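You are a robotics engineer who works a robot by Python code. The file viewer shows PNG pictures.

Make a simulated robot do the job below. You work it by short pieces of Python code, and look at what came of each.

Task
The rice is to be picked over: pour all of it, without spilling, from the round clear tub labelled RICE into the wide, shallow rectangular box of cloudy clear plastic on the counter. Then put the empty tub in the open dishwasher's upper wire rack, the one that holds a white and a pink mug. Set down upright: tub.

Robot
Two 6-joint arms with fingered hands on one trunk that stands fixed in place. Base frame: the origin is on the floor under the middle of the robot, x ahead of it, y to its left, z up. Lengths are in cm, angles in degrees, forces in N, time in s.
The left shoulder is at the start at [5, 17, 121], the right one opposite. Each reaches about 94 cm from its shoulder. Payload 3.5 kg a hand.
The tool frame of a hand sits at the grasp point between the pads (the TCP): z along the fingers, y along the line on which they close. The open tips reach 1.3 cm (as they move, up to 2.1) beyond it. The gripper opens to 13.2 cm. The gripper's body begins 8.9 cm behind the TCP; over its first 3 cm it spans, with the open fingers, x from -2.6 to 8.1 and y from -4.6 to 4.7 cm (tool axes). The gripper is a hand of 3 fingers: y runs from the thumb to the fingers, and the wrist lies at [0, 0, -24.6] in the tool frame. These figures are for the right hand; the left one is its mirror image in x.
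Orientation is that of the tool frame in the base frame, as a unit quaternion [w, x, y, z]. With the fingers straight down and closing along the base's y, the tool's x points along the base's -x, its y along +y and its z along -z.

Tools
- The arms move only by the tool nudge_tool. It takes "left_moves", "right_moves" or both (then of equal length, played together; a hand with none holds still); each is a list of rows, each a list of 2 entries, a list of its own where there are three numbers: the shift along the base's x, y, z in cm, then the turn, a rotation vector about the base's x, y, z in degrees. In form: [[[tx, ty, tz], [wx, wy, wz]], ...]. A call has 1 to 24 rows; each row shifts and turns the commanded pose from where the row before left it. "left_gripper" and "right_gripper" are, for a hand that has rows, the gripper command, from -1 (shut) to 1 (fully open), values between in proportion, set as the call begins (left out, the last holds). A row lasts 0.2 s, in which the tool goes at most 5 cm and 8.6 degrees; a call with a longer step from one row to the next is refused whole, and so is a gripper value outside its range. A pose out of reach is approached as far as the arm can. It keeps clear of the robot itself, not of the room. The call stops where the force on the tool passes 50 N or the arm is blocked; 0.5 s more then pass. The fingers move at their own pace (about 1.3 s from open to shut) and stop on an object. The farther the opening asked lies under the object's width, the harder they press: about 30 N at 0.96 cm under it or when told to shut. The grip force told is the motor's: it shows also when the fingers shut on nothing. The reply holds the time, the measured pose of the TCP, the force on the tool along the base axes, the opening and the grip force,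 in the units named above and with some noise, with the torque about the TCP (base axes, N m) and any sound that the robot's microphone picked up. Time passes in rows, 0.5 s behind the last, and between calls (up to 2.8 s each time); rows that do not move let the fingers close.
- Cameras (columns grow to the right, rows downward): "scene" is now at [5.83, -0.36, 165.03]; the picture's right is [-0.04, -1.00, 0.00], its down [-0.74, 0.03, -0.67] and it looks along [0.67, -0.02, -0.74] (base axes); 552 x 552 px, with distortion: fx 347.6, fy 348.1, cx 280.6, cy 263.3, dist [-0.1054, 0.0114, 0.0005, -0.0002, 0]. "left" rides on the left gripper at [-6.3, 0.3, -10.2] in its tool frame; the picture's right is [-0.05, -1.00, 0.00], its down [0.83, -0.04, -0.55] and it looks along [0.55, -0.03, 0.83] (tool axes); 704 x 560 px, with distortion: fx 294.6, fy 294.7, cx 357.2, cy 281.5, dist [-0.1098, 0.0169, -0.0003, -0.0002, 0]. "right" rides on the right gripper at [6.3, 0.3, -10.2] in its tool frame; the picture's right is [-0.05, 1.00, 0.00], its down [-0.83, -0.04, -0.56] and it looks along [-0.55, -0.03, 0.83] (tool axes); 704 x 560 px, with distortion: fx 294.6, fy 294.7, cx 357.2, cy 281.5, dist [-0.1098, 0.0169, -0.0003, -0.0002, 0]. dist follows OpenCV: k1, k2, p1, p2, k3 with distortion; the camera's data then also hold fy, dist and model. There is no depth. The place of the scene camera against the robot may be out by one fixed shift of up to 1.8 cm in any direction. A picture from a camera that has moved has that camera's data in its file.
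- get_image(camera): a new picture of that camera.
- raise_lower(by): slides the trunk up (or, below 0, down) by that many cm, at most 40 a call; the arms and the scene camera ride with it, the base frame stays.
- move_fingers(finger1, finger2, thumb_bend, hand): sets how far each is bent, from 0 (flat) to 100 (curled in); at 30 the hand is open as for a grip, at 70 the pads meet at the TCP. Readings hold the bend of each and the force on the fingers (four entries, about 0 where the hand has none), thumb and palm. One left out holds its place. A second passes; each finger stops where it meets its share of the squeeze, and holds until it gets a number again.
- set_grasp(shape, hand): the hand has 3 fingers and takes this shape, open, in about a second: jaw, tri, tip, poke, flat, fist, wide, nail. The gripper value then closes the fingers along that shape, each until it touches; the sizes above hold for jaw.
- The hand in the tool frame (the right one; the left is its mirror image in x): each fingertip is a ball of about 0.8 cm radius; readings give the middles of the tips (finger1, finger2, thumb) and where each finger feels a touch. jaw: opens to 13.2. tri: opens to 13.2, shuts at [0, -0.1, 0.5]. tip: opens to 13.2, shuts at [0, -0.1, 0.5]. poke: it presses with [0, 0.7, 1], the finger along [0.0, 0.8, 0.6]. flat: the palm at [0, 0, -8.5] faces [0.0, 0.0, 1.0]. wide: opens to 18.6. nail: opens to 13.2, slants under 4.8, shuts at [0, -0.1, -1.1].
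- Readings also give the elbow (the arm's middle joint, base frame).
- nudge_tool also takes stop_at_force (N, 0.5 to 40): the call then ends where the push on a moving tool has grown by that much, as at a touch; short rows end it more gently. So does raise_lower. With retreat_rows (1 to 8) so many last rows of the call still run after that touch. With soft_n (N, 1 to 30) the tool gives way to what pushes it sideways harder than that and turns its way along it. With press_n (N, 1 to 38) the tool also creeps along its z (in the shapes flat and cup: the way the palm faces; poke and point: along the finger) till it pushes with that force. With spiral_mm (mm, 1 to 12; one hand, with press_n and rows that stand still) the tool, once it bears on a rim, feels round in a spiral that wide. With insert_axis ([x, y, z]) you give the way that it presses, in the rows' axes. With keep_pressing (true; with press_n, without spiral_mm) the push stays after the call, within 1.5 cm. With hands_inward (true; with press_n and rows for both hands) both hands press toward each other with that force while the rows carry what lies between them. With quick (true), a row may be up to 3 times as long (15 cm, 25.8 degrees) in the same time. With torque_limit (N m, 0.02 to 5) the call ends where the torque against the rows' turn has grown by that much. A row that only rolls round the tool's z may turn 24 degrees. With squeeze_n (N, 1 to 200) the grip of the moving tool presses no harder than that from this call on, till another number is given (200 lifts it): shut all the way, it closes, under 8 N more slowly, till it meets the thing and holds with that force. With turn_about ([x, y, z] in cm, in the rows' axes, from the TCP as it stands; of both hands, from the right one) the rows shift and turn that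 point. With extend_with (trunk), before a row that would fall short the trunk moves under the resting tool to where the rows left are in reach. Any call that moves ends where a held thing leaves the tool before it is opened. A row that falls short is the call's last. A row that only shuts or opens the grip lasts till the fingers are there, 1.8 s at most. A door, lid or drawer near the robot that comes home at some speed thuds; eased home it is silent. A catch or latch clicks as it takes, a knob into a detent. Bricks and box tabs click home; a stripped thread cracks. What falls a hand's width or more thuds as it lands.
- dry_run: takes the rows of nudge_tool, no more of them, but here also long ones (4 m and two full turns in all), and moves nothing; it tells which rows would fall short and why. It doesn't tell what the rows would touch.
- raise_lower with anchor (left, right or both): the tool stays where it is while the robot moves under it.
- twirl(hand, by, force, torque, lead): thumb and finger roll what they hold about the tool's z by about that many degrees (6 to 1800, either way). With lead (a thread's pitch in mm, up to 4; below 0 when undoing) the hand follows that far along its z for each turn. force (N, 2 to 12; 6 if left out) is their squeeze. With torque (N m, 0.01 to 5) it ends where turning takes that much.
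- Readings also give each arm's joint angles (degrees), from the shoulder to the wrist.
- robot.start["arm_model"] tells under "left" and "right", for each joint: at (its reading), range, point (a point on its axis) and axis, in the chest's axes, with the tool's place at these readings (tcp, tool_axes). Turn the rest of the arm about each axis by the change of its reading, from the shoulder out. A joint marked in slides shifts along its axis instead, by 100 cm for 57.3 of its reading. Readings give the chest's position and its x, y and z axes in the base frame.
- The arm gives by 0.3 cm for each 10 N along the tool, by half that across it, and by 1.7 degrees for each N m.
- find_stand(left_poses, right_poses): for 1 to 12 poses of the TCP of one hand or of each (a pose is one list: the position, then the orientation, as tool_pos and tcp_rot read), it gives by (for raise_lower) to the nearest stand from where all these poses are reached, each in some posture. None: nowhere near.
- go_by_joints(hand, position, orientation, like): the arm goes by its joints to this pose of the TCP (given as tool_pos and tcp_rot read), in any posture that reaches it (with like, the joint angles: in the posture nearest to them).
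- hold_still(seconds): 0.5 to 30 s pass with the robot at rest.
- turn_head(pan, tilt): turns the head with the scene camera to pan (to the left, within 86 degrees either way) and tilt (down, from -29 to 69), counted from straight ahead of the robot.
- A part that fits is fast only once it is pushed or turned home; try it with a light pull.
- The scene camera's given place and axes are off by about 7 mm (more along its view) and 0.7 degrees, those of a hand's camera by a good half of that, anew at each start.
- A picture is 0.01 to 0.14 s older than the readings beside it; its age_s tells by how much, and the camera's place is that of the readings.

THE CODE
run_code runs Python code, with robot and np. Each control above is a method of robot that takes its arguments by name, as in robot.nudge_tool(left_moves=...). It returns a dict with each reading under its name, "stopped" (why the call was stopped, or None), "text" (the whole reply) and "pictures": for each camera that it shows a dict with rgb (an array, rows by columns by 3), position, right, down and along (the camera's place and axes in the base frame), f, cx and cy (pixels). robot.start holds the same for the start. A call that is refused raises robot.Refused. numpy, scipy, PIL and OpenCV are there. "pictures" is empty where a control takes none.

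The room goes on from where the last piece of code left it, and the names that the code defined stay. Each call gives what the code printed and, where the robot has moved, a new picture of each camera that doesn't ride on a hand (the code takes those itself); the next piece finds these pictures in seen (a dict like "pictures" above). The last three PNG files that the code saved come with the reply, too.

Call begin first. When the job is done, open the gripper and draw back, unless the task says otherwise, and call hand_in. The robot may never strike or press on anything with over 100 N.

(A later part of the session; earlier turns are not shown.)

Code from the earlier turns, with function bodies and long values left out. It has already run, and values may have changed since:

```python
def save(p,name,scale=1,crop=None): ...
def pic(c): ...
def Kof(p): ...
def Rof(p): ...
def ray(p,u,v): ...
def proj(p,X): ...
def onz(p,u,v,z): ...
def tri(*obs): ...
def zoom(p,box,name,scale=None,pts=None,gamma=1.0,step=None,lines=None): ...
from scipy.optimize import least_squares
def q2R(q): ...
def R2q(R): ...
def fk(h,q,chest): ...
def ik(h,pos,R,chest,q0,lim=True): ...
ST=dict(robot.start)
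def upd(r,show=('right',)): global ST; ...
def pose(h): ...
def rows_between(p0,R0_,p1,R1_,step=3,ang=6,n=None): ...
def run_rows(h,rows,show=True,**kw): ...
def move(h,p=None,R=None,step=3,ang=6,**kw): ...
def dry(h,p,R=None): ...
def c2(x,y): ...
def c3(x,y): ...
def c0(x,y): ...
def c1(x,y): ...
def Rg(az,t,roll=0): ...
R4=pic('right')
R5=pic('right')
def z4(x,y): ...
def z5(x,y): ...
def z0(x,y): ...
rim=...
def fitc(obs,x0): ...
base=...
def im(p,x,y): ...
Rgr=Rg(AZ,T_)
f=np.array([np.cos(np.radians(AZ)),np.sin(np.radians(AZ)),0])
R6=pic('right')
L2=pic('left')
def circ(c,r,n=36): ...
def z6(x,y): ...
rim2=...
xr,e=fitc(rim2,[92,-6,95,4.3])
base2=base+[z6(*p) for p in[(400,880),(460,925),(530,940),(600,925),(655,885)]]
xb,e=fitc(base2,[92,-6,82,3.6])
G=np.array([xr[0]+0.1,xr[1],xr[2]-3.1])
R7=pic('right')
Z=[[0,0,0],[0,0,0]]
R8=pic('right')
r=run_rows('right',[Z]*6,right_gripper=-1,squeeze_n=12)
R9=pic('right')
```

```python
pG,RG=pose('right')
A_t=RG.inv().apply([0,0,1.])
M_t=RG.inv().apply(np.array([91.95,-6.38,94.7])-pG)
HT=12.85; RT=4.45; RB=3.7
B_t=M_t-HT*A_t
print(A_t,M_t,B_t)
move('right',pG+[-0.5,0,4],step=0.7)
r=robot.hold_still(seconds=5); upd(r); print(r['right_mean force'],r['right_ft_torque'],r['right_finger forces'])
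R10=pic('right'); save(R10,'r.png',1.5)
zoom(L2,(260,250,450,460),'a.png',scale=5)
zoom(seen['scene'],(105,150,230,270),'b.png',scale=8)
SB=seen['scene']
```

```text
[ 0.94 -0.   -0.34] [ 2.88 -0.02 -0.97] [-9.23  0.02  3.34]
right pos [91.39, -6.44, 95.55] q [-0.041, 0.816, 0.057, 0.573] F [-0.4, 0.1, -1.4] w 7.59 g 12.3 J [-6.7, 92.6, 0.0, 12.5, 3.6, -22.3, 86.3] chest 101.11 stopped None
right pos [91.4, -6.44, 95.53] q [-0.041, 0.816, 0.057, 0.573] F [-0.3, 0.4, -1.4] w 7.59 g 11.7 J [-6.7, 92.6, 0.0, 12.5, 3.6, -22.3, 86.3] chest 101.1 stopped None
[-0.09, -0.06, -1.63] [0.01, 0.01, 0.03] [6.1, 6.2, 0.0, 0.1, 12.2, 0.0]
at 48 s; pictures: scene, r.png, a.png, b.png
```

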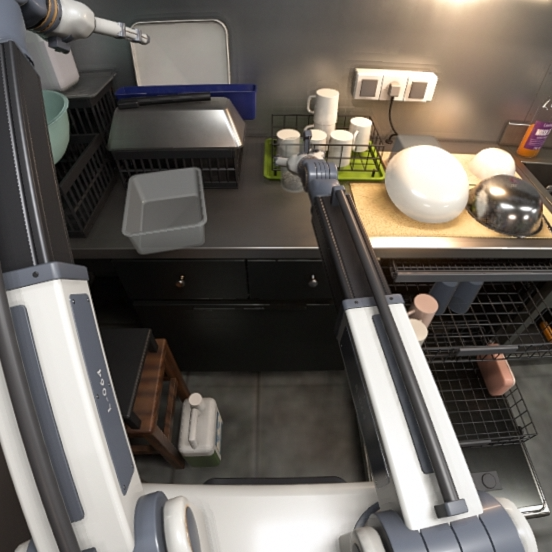

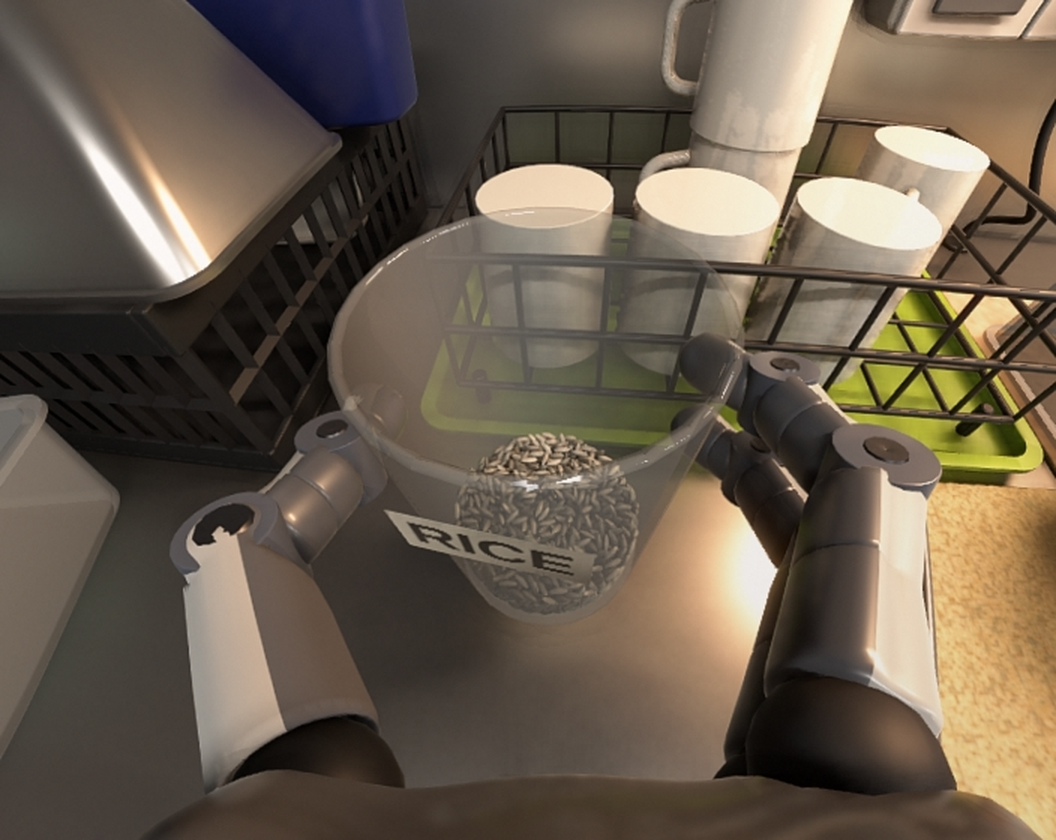

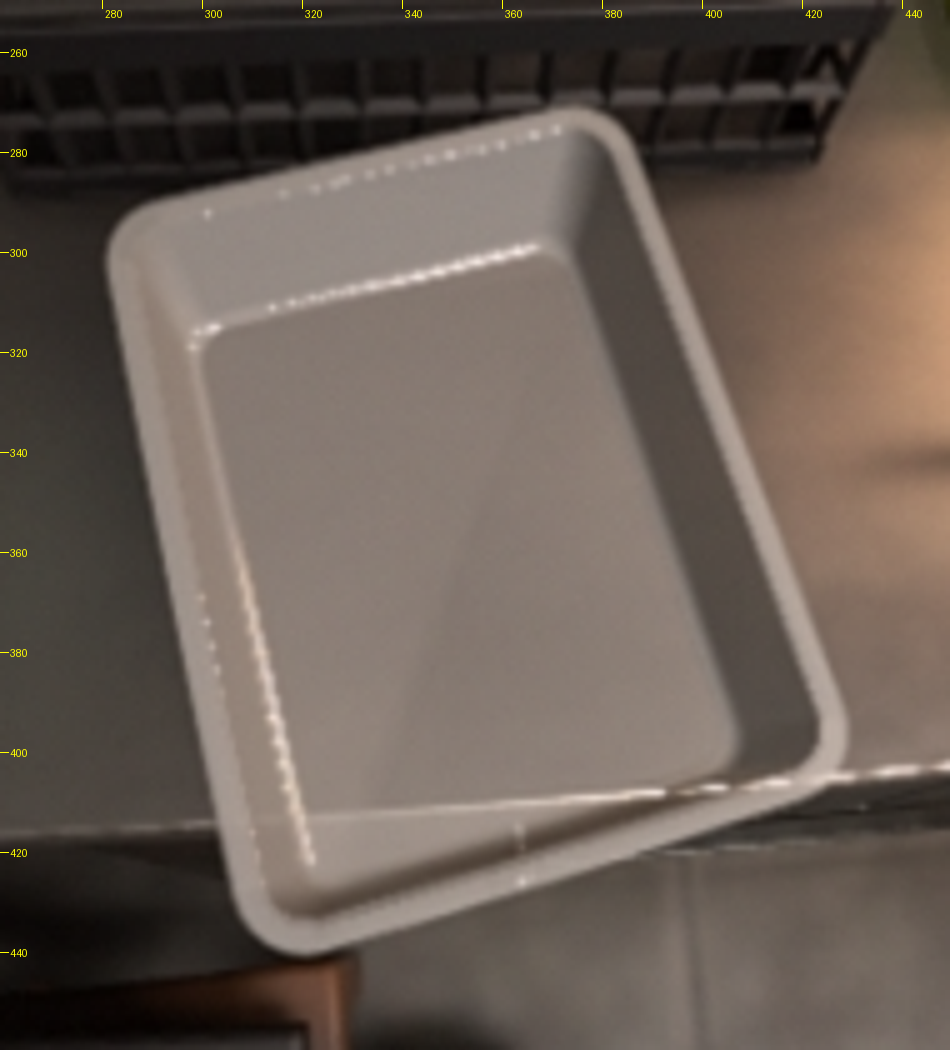

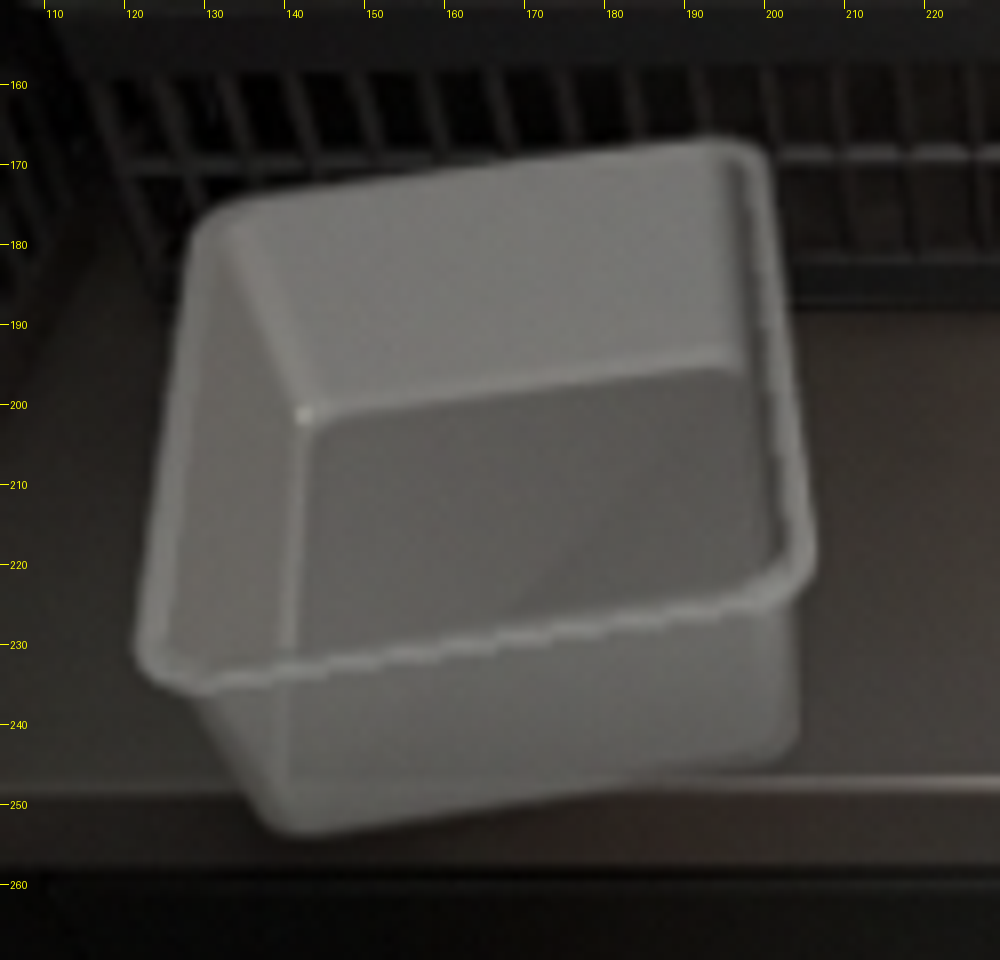

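```python
def l2(x,y): return (L2,260+x/5-.5,250+y/5-.5)
def sb(x,y): return (SB,105+x/8-.5,150+y/8-.5)
E={'far':[l2(200,192),l2(520,114),sb(270,196),sb(660,140),im(R5,170,324),im(R5,270,313),im(R4,70,302),im(R4,150,288)],
   'near':[l2(380,935),l2(780,808),sb(260,691),sb(700,620),im(R5,40,606),im(R5,160,609)],
   'left':[l2(114,310),l2(228,860),sb(185,280),sb(140,610),im(R5,95,370),im(R5,15,505)],
   'right':[l2(650,190),l2(835,680),sb(775,200),sb(813,510),im(R4,168,310),im(R4,90,470)]}
def fb(x):
    cx,cy,z,th,a,b=x; u=np.array([np.cos(th),np.sin(th)]); v=np.array([-u[1],u[0]]); o=[]
    for k,(n,d) in dict(far=(u,a),near=(-u,a),left=(v,b),right=(-v,b)).items():
        for p,uu,vv in E[k]: o.append((onz(p,uu,vv,z)[:2]-[cx,cy])@n-d)
    return o
s=least_squares(fb,[80,29,90,.2,13,10],loss='soft_l1',f_scale=.3); print(s.x,np.degrees(s.x[3]),np.array(s.fun))
BC=s.x[:2]; BZ=s.x[2]; BU=np.array([np.cos(s.x[3]),np.sin(s.x[3])]); BV=np.array([-BU[1],BU[0]]); BA,BB=s.x[4:6]
print('pan edge',onz(L2,380/1.5,378/1.5,94.3),onz(L2,640/1.5,375/1.5,94.3))
print('thumb knuckle ray');o,d=ray(R10,222/1.5,522/1.5); p_,R_=pose('right'); ot=R_.inv().apply(o-p_); dt=R_.inv().apply(d); print(ot+dt*(1.0-ot[0])/dt[0])
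o,d=ray(R10,172/1.5,545/1.5); ot=R_.inv().apply(o-p_); dt=R_.inv().apply(d); print(ot+dt*(1.0-ot[0])/dt[0])
o,d=ray(R10,203/1.5,780/1.5); ot=R_.inv().apply(o-p_); dt=R_.inv().apply(d); print(ot+dt*(1.0-ot[0])/dt[0])
o,d=ray(R10,940/1.5,470/1.5); ot=R_.inv().apply(o-p_); dt=R_.inv().apply(d); print(ot+dt*(2.2-ot[0])/dt[0])
```

```text
[80.13 28.88 89.96  0.22 13.3  10.26] 12.654311624717664 [ 0.31  0.48  2.87  3.04 -0.47 -0.74 -0.7  -0.52  0.03  0.03 -1.3  -1.47
  0.44  0.69 -0.02 -0.15  2.38  2.17 -0.23 -0.49  0.35  0.38 -1.73 -1.63
  0.03  0.1 ]
pan edge [97.73 46.26 94.3 ] [97.08 13.21 94.3 ]
thumb knuckle ray
[ 1.   -5.62 -4.96]
[ 1.   -6.28 -5.51]
[ 1.   -3.57 -8.86]
[ 2.2   5.95 -5.7 ]
at 48 s; pictures: none, as the robot has not moved
```

```python
e1=np.cross(A_t,[0,1,0]); e1/=np.linalg.norm(e1); e2=np.cross(A_t,e1)
aa=np.linspace(0,2*np.pi,36,endpoint=False)
def ring(s): return M_t-s*HT*A_t+(RT+(RB-RT)*s)*(np.outer(np.cos(aa),e1)+np.outer(np.sin(aa),e2))
TUB=np.vstack([ring(s) for s in np.linspace(0,1,14)])
def seg(a,b,n=6): return np.linspace(a,b,n)
HAND=[]
for x in(-1.1,1.1):
    HAND+= [seg([x,-6.0,.5],[x,-6.8,-5.3]),seg([x,-6.8,-5.3],[x,-4.7,-10])]
for x in(-2.4,2.4):
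    HAND+= [seg([x,5.6,.5],[x,6.4,-5.3]),seg([x,6.4,-5.3],[x,4.7,-10])]
for zz in np.arange(-9,-28,-2.):
    HAND+=[np.c_[(3.0 if zz>-13 else 4.2)*np.cos(aa),4.7*np.sin(aa),0*aa+zz]]
HAND+=[np.array([[x,y,z] for x in(5,8.3) for y in(-2.3,0,2.6) for z in(-9,-11,-13,-15)])]
HAND=np.vstack(HAND)
def boxclear(P):
    u=(P[:,:2]-BC)@BU; v=(P[:,:2]-BC)@BV
    sd=np.maximum(np.abs(u)-(BA-.7),np.abs(v)-(BB-.7))
    dh=np.maximum(np.abs(sd)-.7,0); dz=np.maximum(P[:,2]-BZ,0)
    return np.hypot(dh,dz).min()
def pourpose(phi):
    p=np.interp(phi,[0,90,150],[20,15,10]); R=Rg(12,p,-phi)
    a=R.apply(A_t); tilt=np.degrees(np.arccos(a[2]))
    g=np.array([0,0,-1.]); d=g-(g@a)*a
    d=d/np.linalg.norm(d) if tilt>8 else R.apply([0,-1,0])
    lip=R.apply(M_t)+RT*d
    lz=np.interp(tilt,[0,30,60,80,90,100,110,125,140],[105,103,98.5,94.5,92.8,91.8,91,90.3,90.3])
    lu=np.interp(tilt,[90,135],[1.3,1.5]); lv=np.interp(tilt,[90,135],[-3.3,-2.3])
    L=np.r_[BC+lu*BU+lv*BV,lz]
    return L-lip,R,tilt,np.degrees(np.arctan2(a[1],a[0])),L
ch=np.array(ST['chest position']); q=ST['right_joint angles']
for phi in [0,20,40,60,70,80,90,100,110,120,130,140,150]:
    p,R,tilt,daz,L=pourpose(phi); q,e=ik('right',p,R,ch,q)
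    T=R.apply(TUB)+p; H=R.apply(HAND)+p
    print(phi,'tilt %.0f dir %.0f'%(tilt,daz),p,'clr tub %.1f hand %.1f xmax %.1f'%(boxclear(T),boxclear(H),T[:,0].max()),q,round(e,2))
```

```text
0 tilt 0 dir 37 [ 82.98  21.55 101.93] clr tub 2.1 hand 10.0 xmax 87.5 [-31.33  98.01   0.    13.42 -33.89 -33.9  126.01] 0.0
20 tilt 19 dir 107 [ 83.63  20.95 102.31] clr tub 2.0 hand 10.8 xmax 88.3 [-30.62  97.93   0.    13.47 -34.16 -32.55 106.02] 0.0
40 tilt 38 dir 111 [ 84.03  20.9  102.15] clr tub 2.6 hand 8.6 xmax 89.9 [-30.44  97.38   0.    13.52 -35.68 -31.1   87.42] 0.0
60 tilt 57 dir 115 [ 84.17  21.4  101.04] clr tub 4.3 hand 6.1 xmax 91.1 [-30.79  96.     0.    13.55 -39.03 -29.35  70.84] 0.0
70 tilt 66 dir 117 [ 84.14  21.84 100.09] clr tub 4.3 hand 4.7 xmax 91.6 [-31.16  94.96   0.    13.56 -41.55 -28.38  63.48] 0.0
80 tilt 76 dir 119 [84.03 22.38 98.92] clr tub 3.9 hand 3.4 xmax 91.9 [-31.63  93.74   0.    13.57 -44.66 -27.41  56.75] 0.0
90 tilt 85 dir 121 [83.84 23.   97.82] clr tub 3.5 hand 2.3 xmax 92.1 [-32.2   92.57   0.    13.59 -48.03 -26.65  50.28] 0.0
100 tilt 95 dir 124 [83.56 23.79 97.05] clr tub 3.2 hand 1.8 xmax 92.1 [-32.94  91.59   0.    13.63 -52.01 -26.08  44.37] 0.0
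110 tilt 104 dir 126 [83.2  24.72 96.57] clr tub 3.3 hand 1.7 xmax 91.9 [-33.81  90.87   0.    13.69 -55.86 -25.9   38.29] 0.0
120 tilt 113 dir 130 [82.75 25.63 96.17] clr tub 3.6 hand 2.0 xmax 91.6 [-34.71  90.23   0.    13.73 -59.63 -25.9   32.13] 0.0
130 tilt 122 dir 134 [82.23 26.48 95.86] clr tub 4.1 hand 1.6 xmax 91.1 [-35.6   89.65   0.    13.73 -63.26 -26.04  25.79] 0.0
140 tilt 130 dir 140 [81.63 27.21 95.69] clr tub 4.7 hand 0.5 xmax 90.4 [-36.45  89.2    0.    13.66 -66.56 -26.29  19.11] 0.0
150 tilt 138 dir 147 [80.96 27.66 95.56] clr tub 5.0 hand 0.2 xmax 89.6 [-37.13  88.77   0.    13.48 -69.62 -26.49  12.15] 0.0
at 48 s; pictures: none, as the robot has not moved
```

```python
def pourpose(phi):
    p=np.interp(phi,[0,90,150],[20,15,13]); R=Rg(12,p,-phi)
    a=R.apply(A_t); tilt=np.degrees(np.arccos(np.clip(a[2],-1,1)))
    g=np.array([0,0,-1.]); d=g-(g@a)*a
    d=d/np.linalg.norm(d) if tilt>8 else R.apply([0,-1,0])
    lip=R.apply(M_t)+RT*d
    lz=np.interp(tilt,[0,30,60,80,90,100,110,125,140],[106.5,104,98.8,94.6,93,92,91.4,91.4,92.3])
    lu=np.interp(tilt,[90,135],[1.3,1.8]); lv=np.interp(tilt,[90,135],[-3.3,-2.3])
    L=np.r_[BC+lu*BU+lv*BV,lz]
    return L-lip,R,tilt,np.degrees(np.arctan2(a[1],a[0])),L
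for phi in [0,20,60,90,100,110,120,130,140,150]:
    p,R,tilt,daz,L=pourpose(phi); T=R.apply(TUB)+p; H=R.apply(HAND)+p
    print(phi,'tilt %.0f dir %.0f'%(tilt,daz),p,'clr tub %.1f hand %.1f'%(boxclear(T),boxclear(H)))
def pour(ph0,ph1,dphi,**kw):
    n=int(np.ceil(abs(ph1-ph0)/dphi)); p0,R0_=pose('right'); rows=[]
    for ph in np.linspace(ph0,ph1,n+1)[1:]:
        p,R=pourpose(ph)[:2]; rows+=rows_between(p0,R0_,p,R,n=1); p0,R0_=p,R
    return run_rows('right',rows,**kw)
move('right',[85,-3,104],Rgr,step=1.2)
p,R=pourpose(0)[:2]
move('right',p,R,step=1.5)
pour(0,60,3)
R11=pic('right'); L3=pic('left'); save(R11,'r.png',1.5); zoom(L3,(240,220,560,500),'l.png',scale=3.4)
```

```text
0 tilt 0 dir 37 [ 82.98  21.55 103.42] clr tub 3.6 hand 11.5
20 tilt 19 dir 107 [ 83.63  20.95 103.5 ] clr tub 3.1 hand 11.9
60 tilt 57 dir 115 [ 84.17  21.4  101.41] clr tub 4.6 hand 6.4
90 tilt 85 dir 121 [83.84 23.   97.97] clr tub 3.6 hand 2.4
100 tilt 94 dir 124 [83.6  23.78 97.26] clr tub 3.4 hand 1.9
110 tilt 103 dir 127 [83.31 24.7  96.86] clr tub 3.6 hand 2.0
120 tilt 112 dir 130 [82.95 25.6  96.7 ] clr tub 4.1 hand 2.4
130 tilt 121 dir 135 [82.5  26.43 96.81] clr tub 4.8 hand 2.9
140 tilt 129 dir 141 [81.98 27.13 97.04] clr tub 5.4 hand 2.2
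150 tilt 136 dir 149 [81.4  27.58 97.38] clr tub 5.7 hand 1.8
right pos [85.06, -2.88, 104.12] q [-0.037, 0.816, 0.059, 0.573] F [0.2, 0.4, -2.2] w 7.59 g 12.0 J [-10.8, 101.2, 0.0, 9.8, -5.2, -31.1, 95.0] chest 101.1 stopped None
right pos [82.95, 21.64, 103.36] q [-0.059, 0.816, 0.086, 0.569] F [-0.4, 0.1, -2.2] w 7.58 g 11.8 J [-31.5, 99.5, 0.0, 13.5, -33.0, -35.4, 124.8] chest 101.1 stopped None
right pos [84.21, 21.37, 101.57] q [0.24, 0.65, 0.473, 0.545] F [-0.4, 0.2, -1.0] w 7.54 g 11.8 J [-30.6, 96.6, 0.0, 13.5, -37.6, -29.6, 69.5] chest 101.1 stopped None
at 59 s; pictures: scene, r.png, l.png
```

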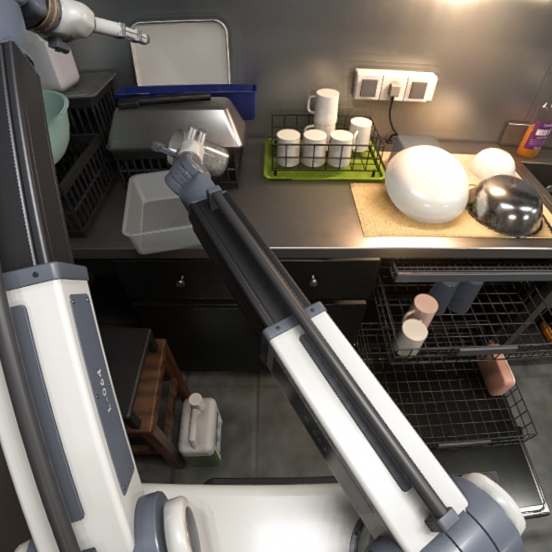

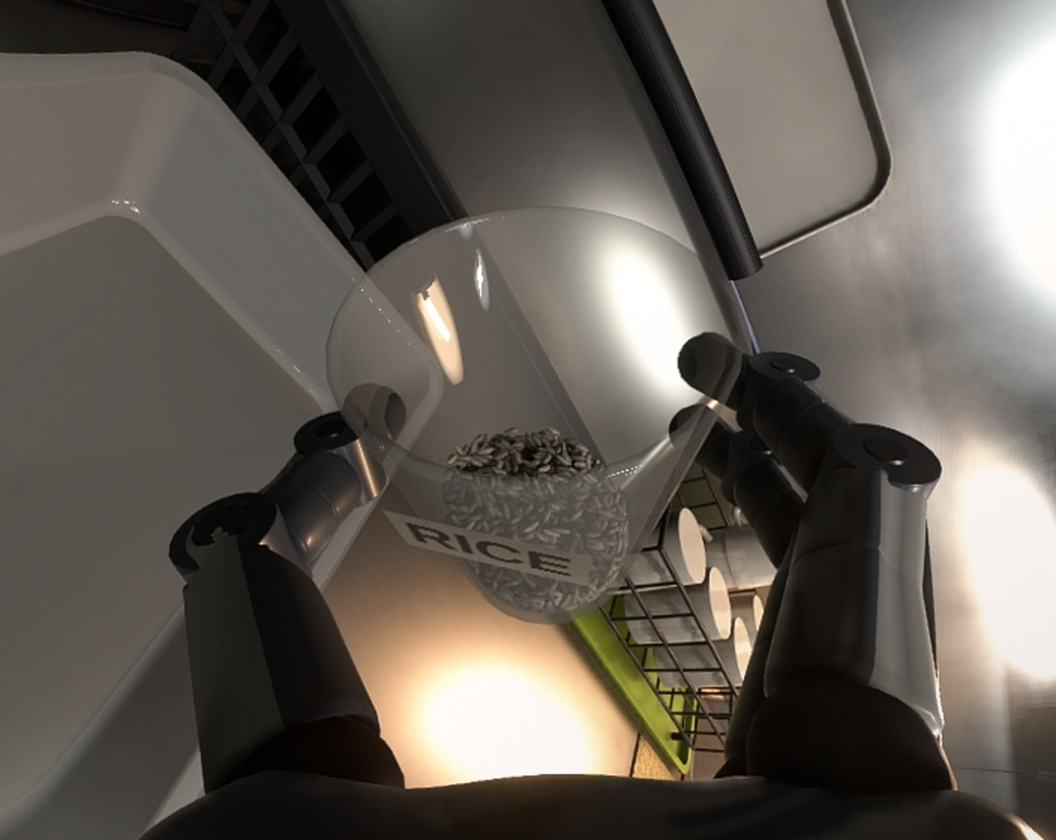

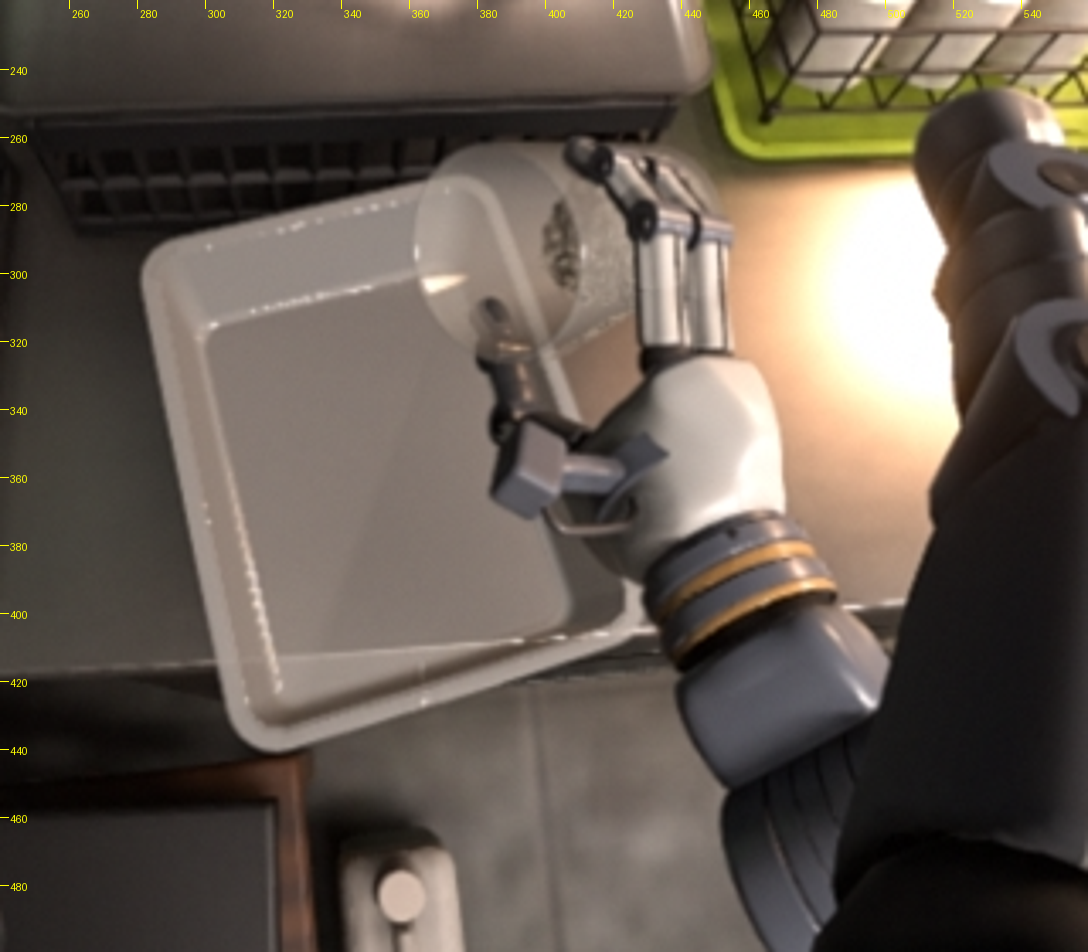

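```python
def boxpts():
    P=[]
    for t in np.linspace(-1,1,15):
        for sgn in(-1,1):
            P+=[np.r_[BC+t*BA*BU+sgn*BB*BV,BZ],np.r_[BC+sgn*BA*BU+t*BB*BV,BZ]]
    return np.array(P)
def look(ov=False):
    global Rn,Ln
    Rn=pic('right'); Ln=pic('left'); p,R=pose('right')
    pts=np.vstack([boxpts(),R.apply(ring(0))+p]) if ov else None
    if ov:
        c=(pts-Rn['position'])@Rof(Rn).T; pr=pts[c[:,2]>0.5*np.hypot(c[:,0],c[:,1])]
    zoom(Rn,(0,0,704,560),'r.png',scale=1.5,pts=pr if ov else None,gamma=.8); zoom(Ln,(250,230,510,470),'l.png',scale=4,pts=pts)
    print(ST['right_finger forces'])
pour(60,86,1.5)
look(True)
```

```text
right pos [84.0, 22.65, 98.37] q [0.364, 0.521, 0.601, 0.485] F [-0.5, 0.1, -1.4] w 7.53 g 11.9 J [-31.9, 93.4, 0.0, 13.5, -45.7, -26.9, 51.8] chest 101.1 stopped None
[5.7, 5.5, 0.0, 0.0, 12.5, 0.0]
at 64 s; pictures: scene, r.png, l.png
```

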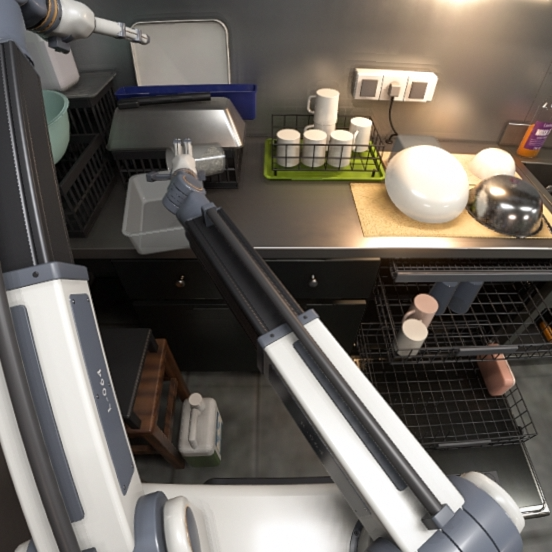

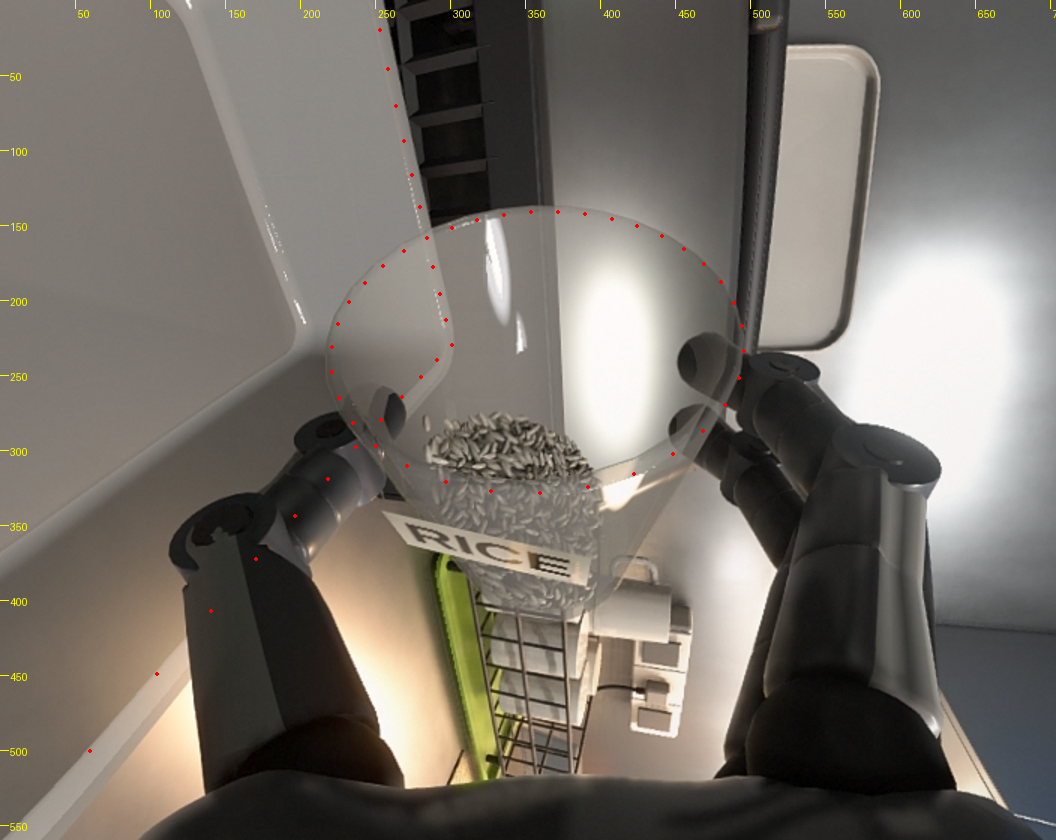

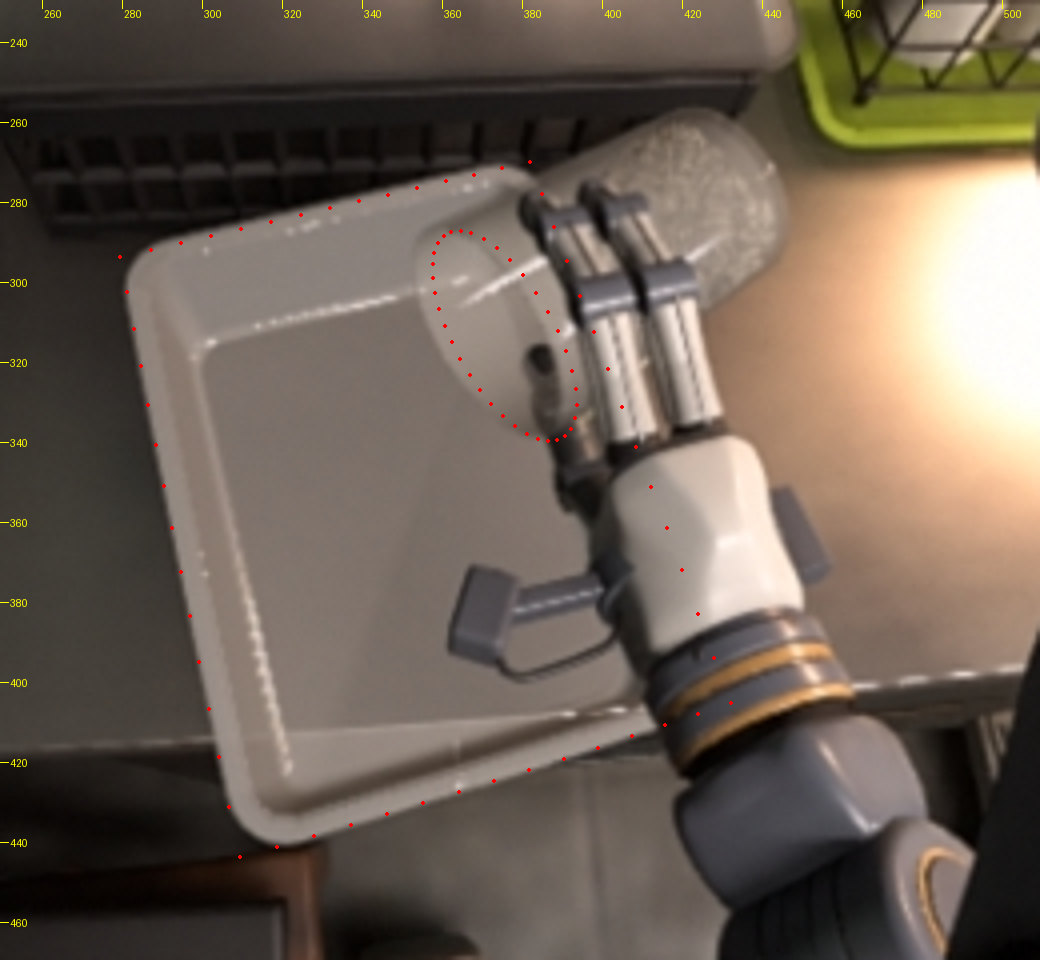

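```python
pour(86,106,0.85)
look()
```

```text
right pos [83.4, 24.39, 96.93] q [0.449, 0.407, 0.676, 0.42] F [-0.2, 0.1, -2.1] w 7.53 g 12.0 J [-33.5, 91.6, 0.0, 13.7, -52.9, -26.3, 39.5] chest 101.1 stopped None
[5.6, 5.3, 0.0, 0.0, 12.5, 0.0]
at 71 s; pictures: scene, r.png, l.png
```

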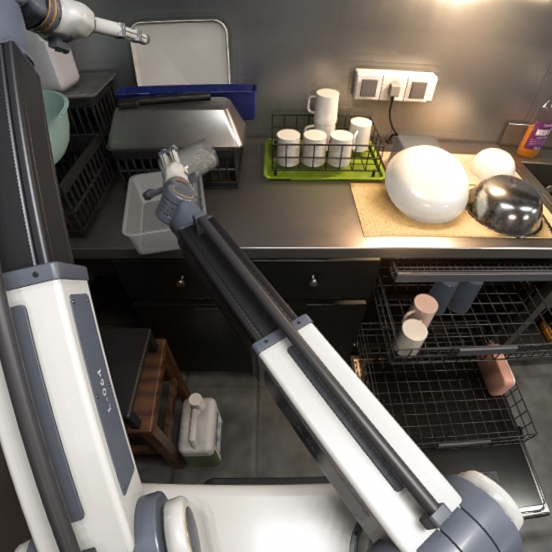

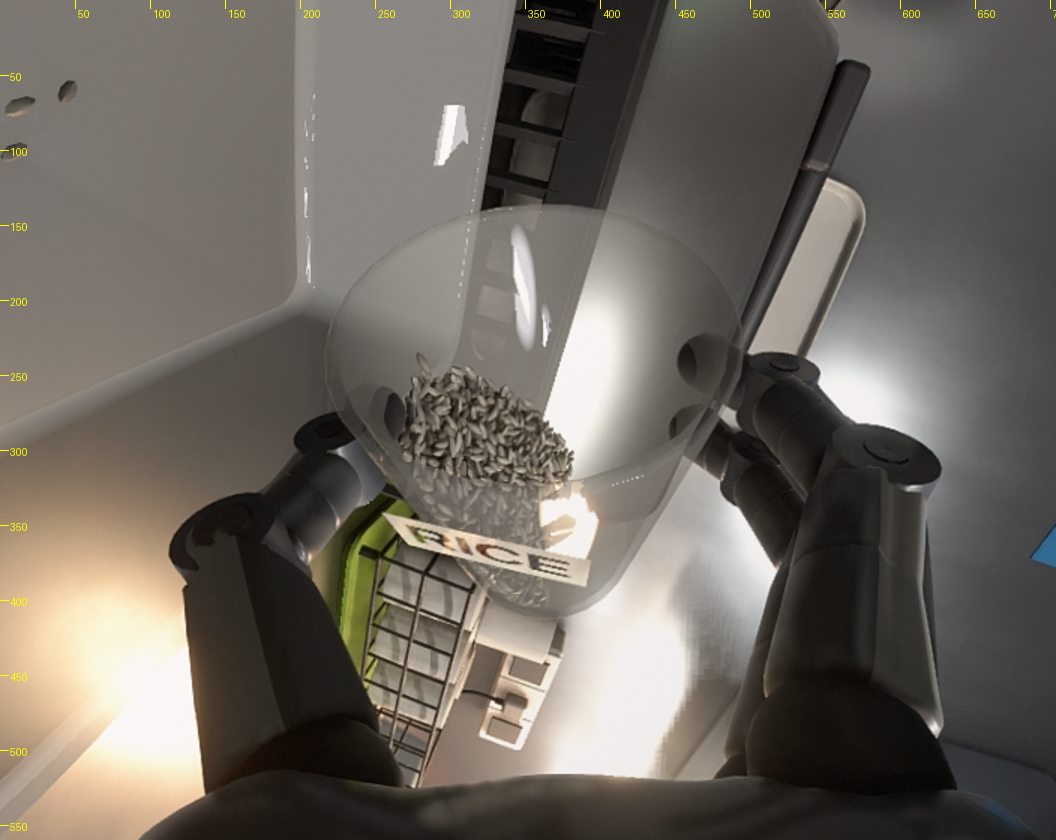

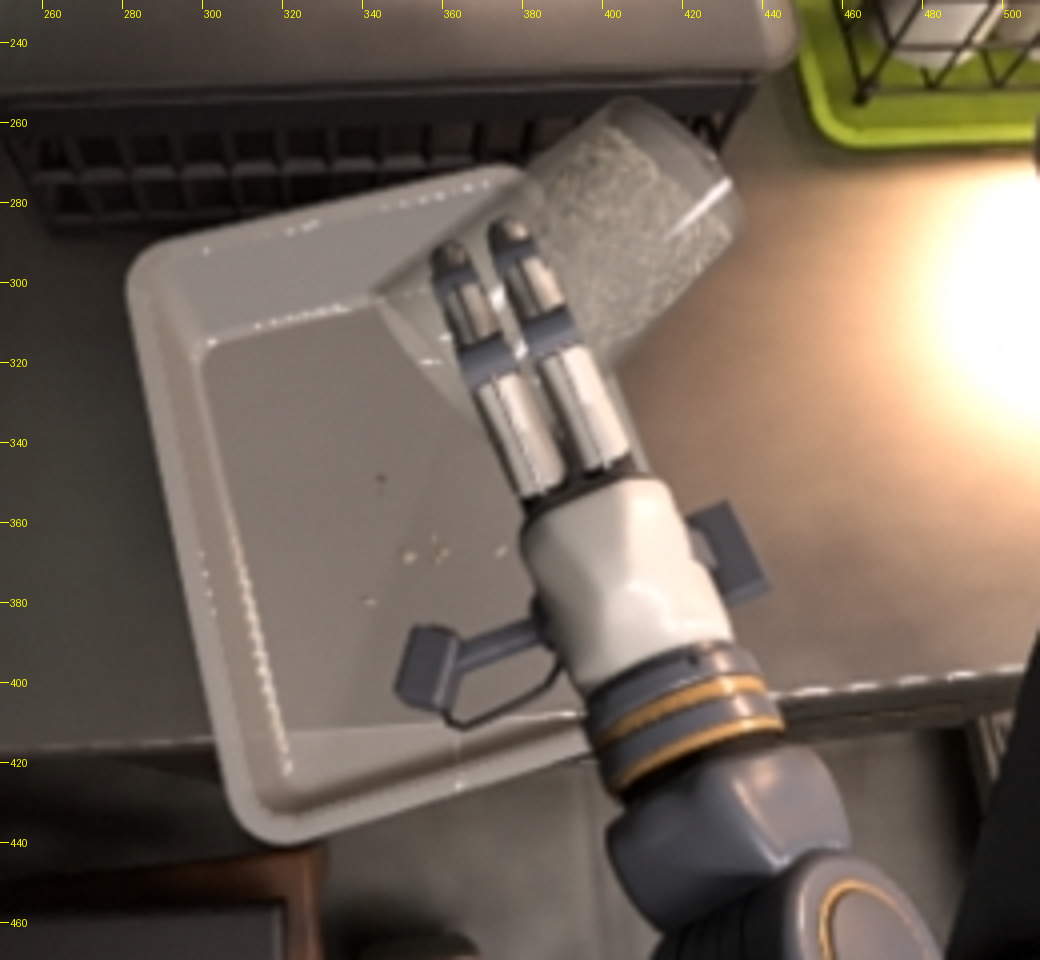

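```python
pour(106,118,0.4)
look()
```

```text
right pos [83.07, 25.59, 96.52] q [0.492, 0.332, 0.716, 0.369] F [0.0, -0.5, -1.7] w 7.53 g 12.0 J [-34.5, 91.4, 0.0, 13.9, -54.3, -27.1, 28.5] chest 101.1 stopped None
[5.8, 5.5, 0.1, 0.0, 12.3, 0.0]
at 79 s; pictures: scene, r.png, l.png
```

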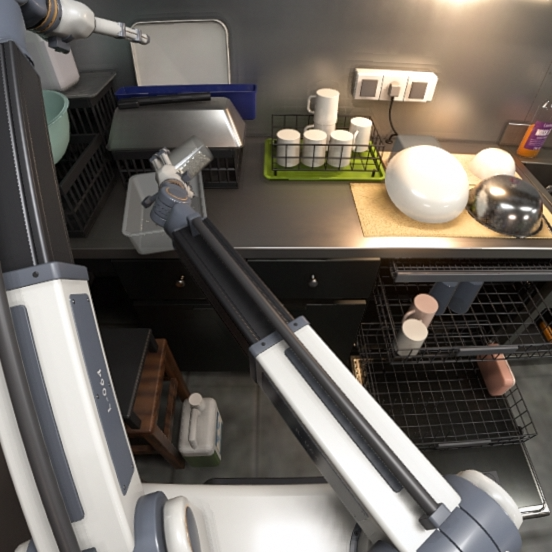

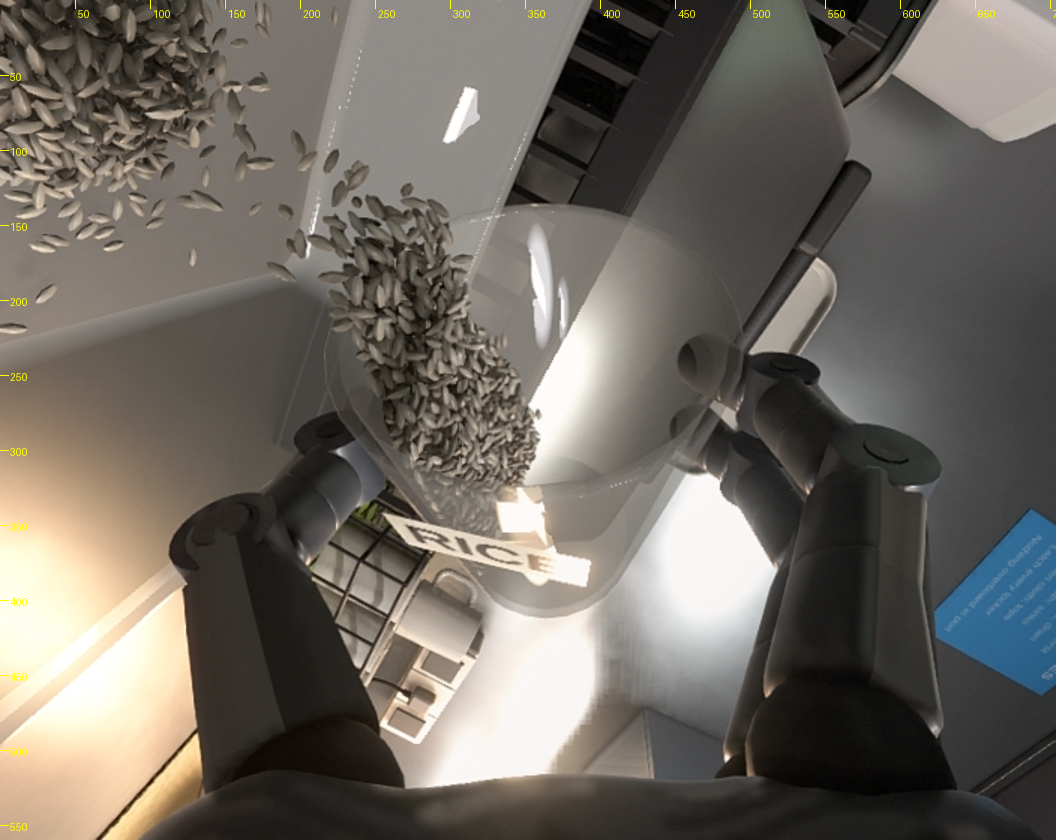

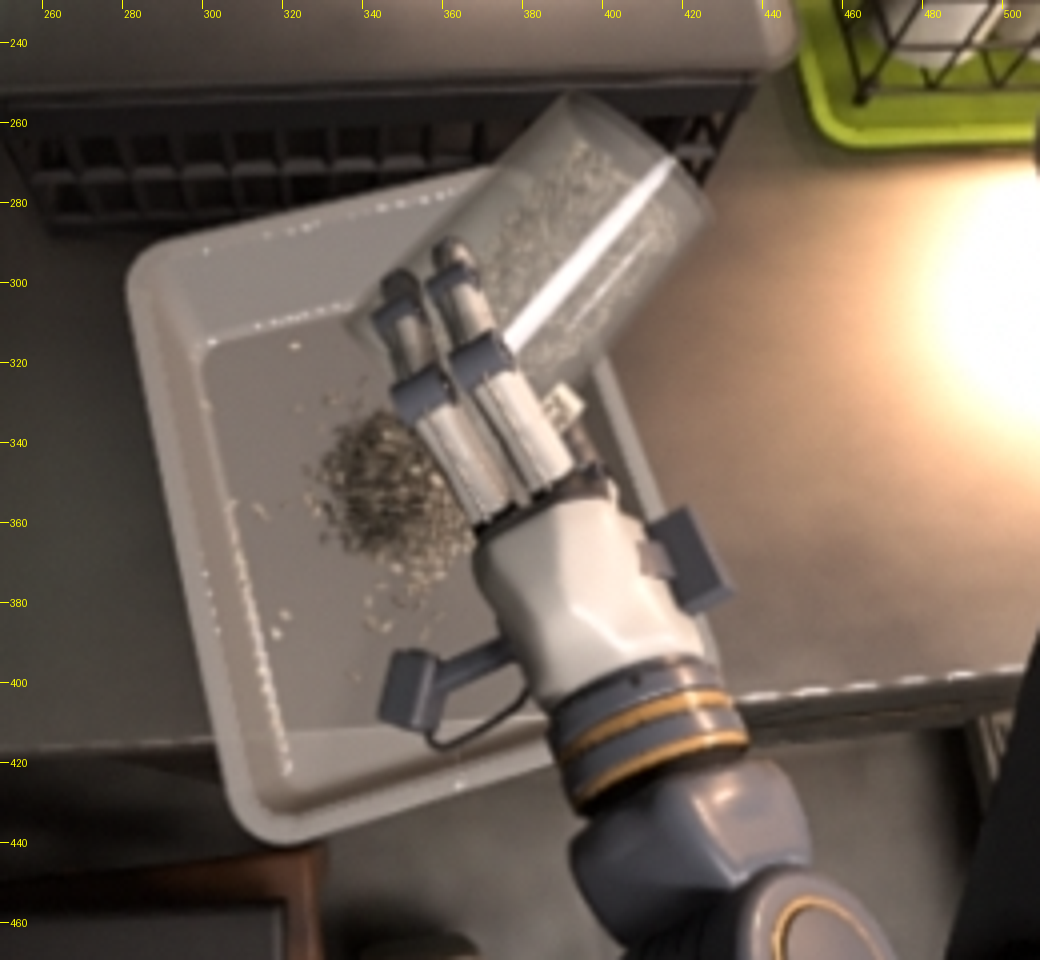

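```python
pour(118,132,0.4)
robot.hold_still(seconds=1.5)
look()
```

```text
right pos [82.18, 26.49, 96.93] q [0.532, 0.246, 0.748, 0.31] F [-0.4, 0.7, -1.2] w 7.53 g 11.6 J [-35.5, 91.6, 0.0, 13.8, -55.5, -28.0, 16.6] chest 101.11 stopped None
[5.9, 5.7, 0.0, 0.0, 12.2, 0.0]
at 92 s; pictures: scene, r.png, l.png
```

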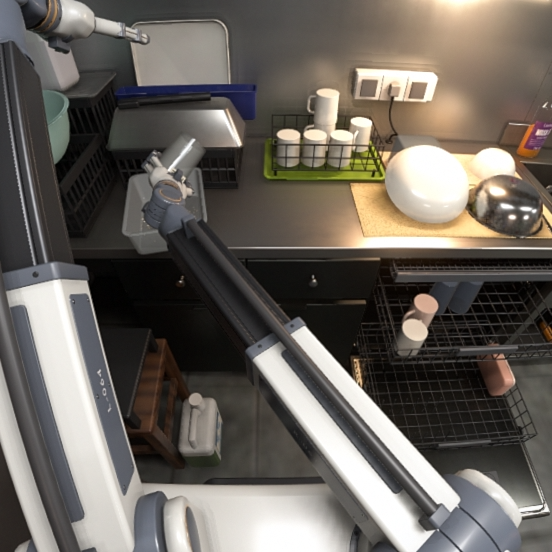

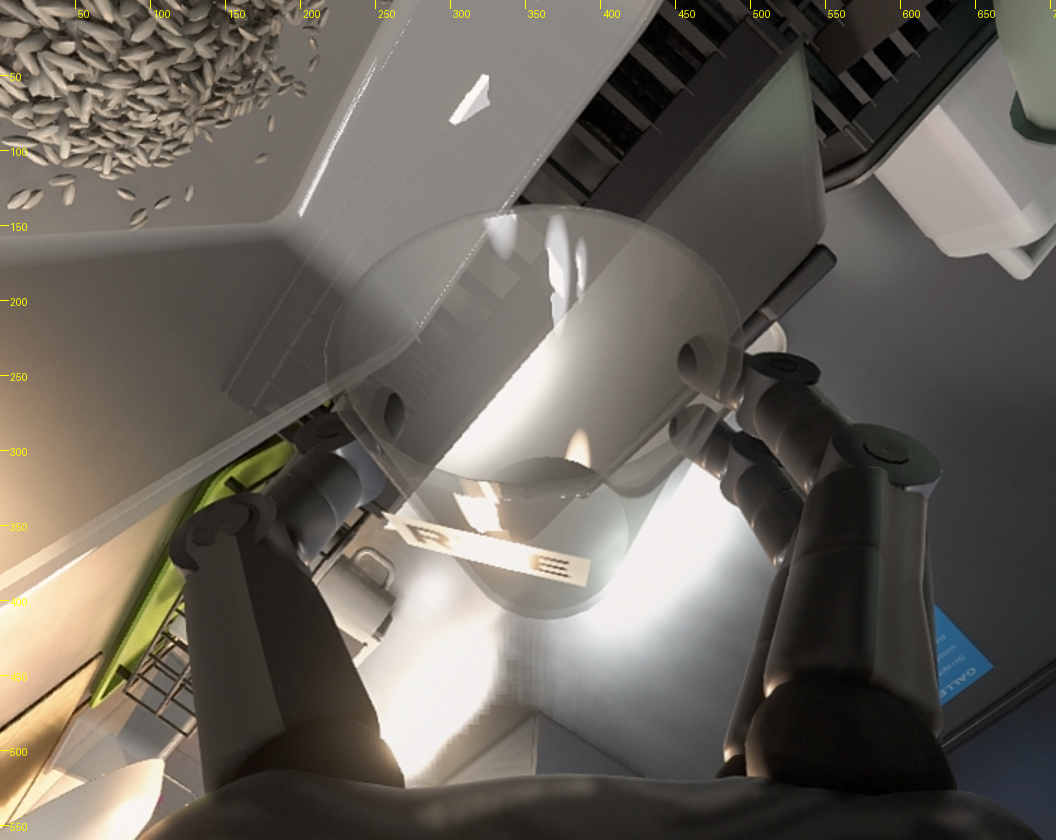

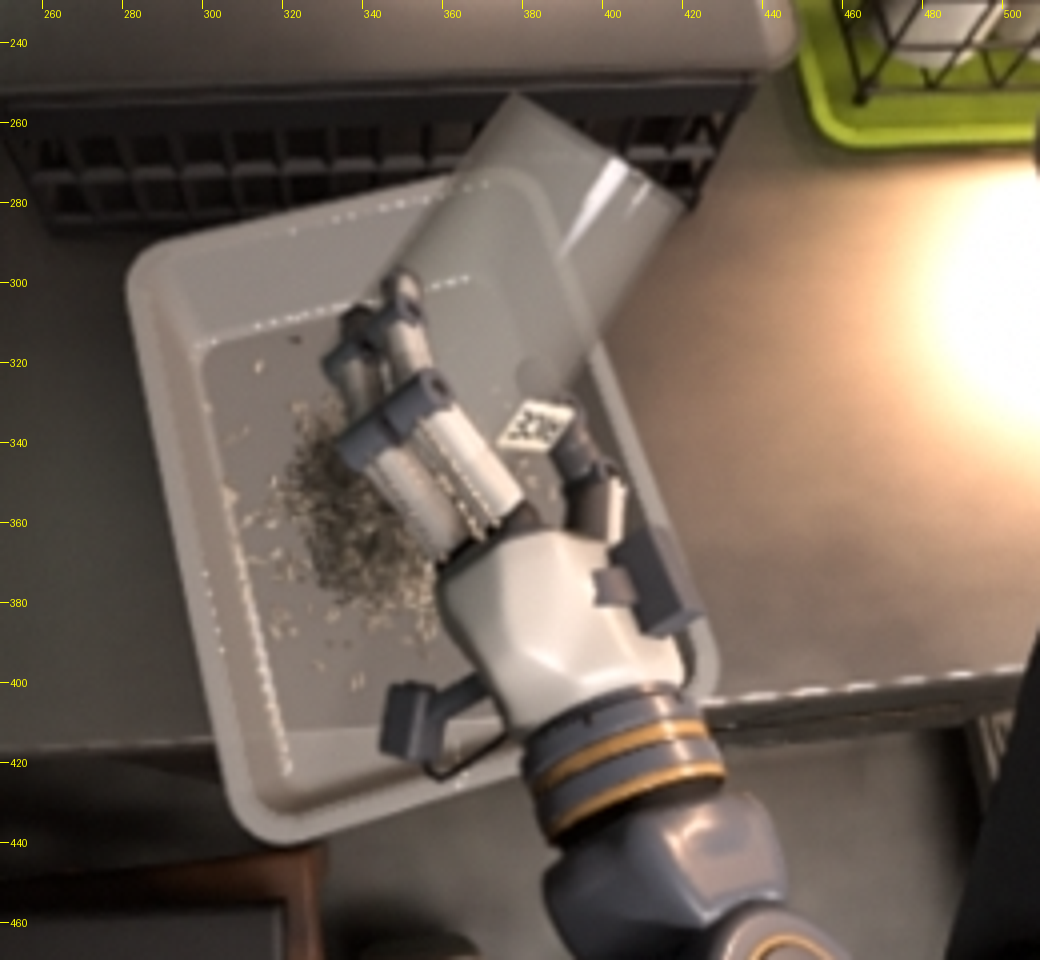

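```python
pour(132,144,1.0,stop_at_force=5)
robot.hold_still(seconds=1.5)
Rt=pic('right')
pour(144,0,4)
r=robot.hold_still(seconds=4); upd(r); print(r['right_mean force'])
look()
zoom(Rn,(200,120,520,440),'a.png',scale=3.3)
```

```text
right pos [82.0, 27.25, 97.06] q [0.567, 0.161, 0.767, 0.254] F [-0.5, 0.3, -0.9] w 7.53 g 11.7 J [-36.3, 91.5, 0.0, 13.8, -57.6, -28.1, 6.1] chest 101.11 stopped None
right pos [82.94, 21.65, 103.4] q [-0.059, 0.816, 0.09, 0.568] F [-0.5, -0.3, -1.3] w 7.52 g 11.9 J [-31.5, 99.7, 0.0, 13.5, -32.3, -35.4, 123.8] chest 101.11 stopped None
right pos [82.96, 21.61, 103.42] q [-0.058, 0.816, 0.091, 0.568] F [0.9, 0.6, -1.1] w 7.52 g 12.1 J [-31.4, 99.7, 0.0, 13.5, -32.3, -35.5, 123.7] chest 101.11 stopped None
[0.04, 0.13, -0.68]
[6.3, 5.8, 0.1, 0.1, 12.0, 0.0]
at 108 s; pictures: scene, r.png, l.png, a.png
```

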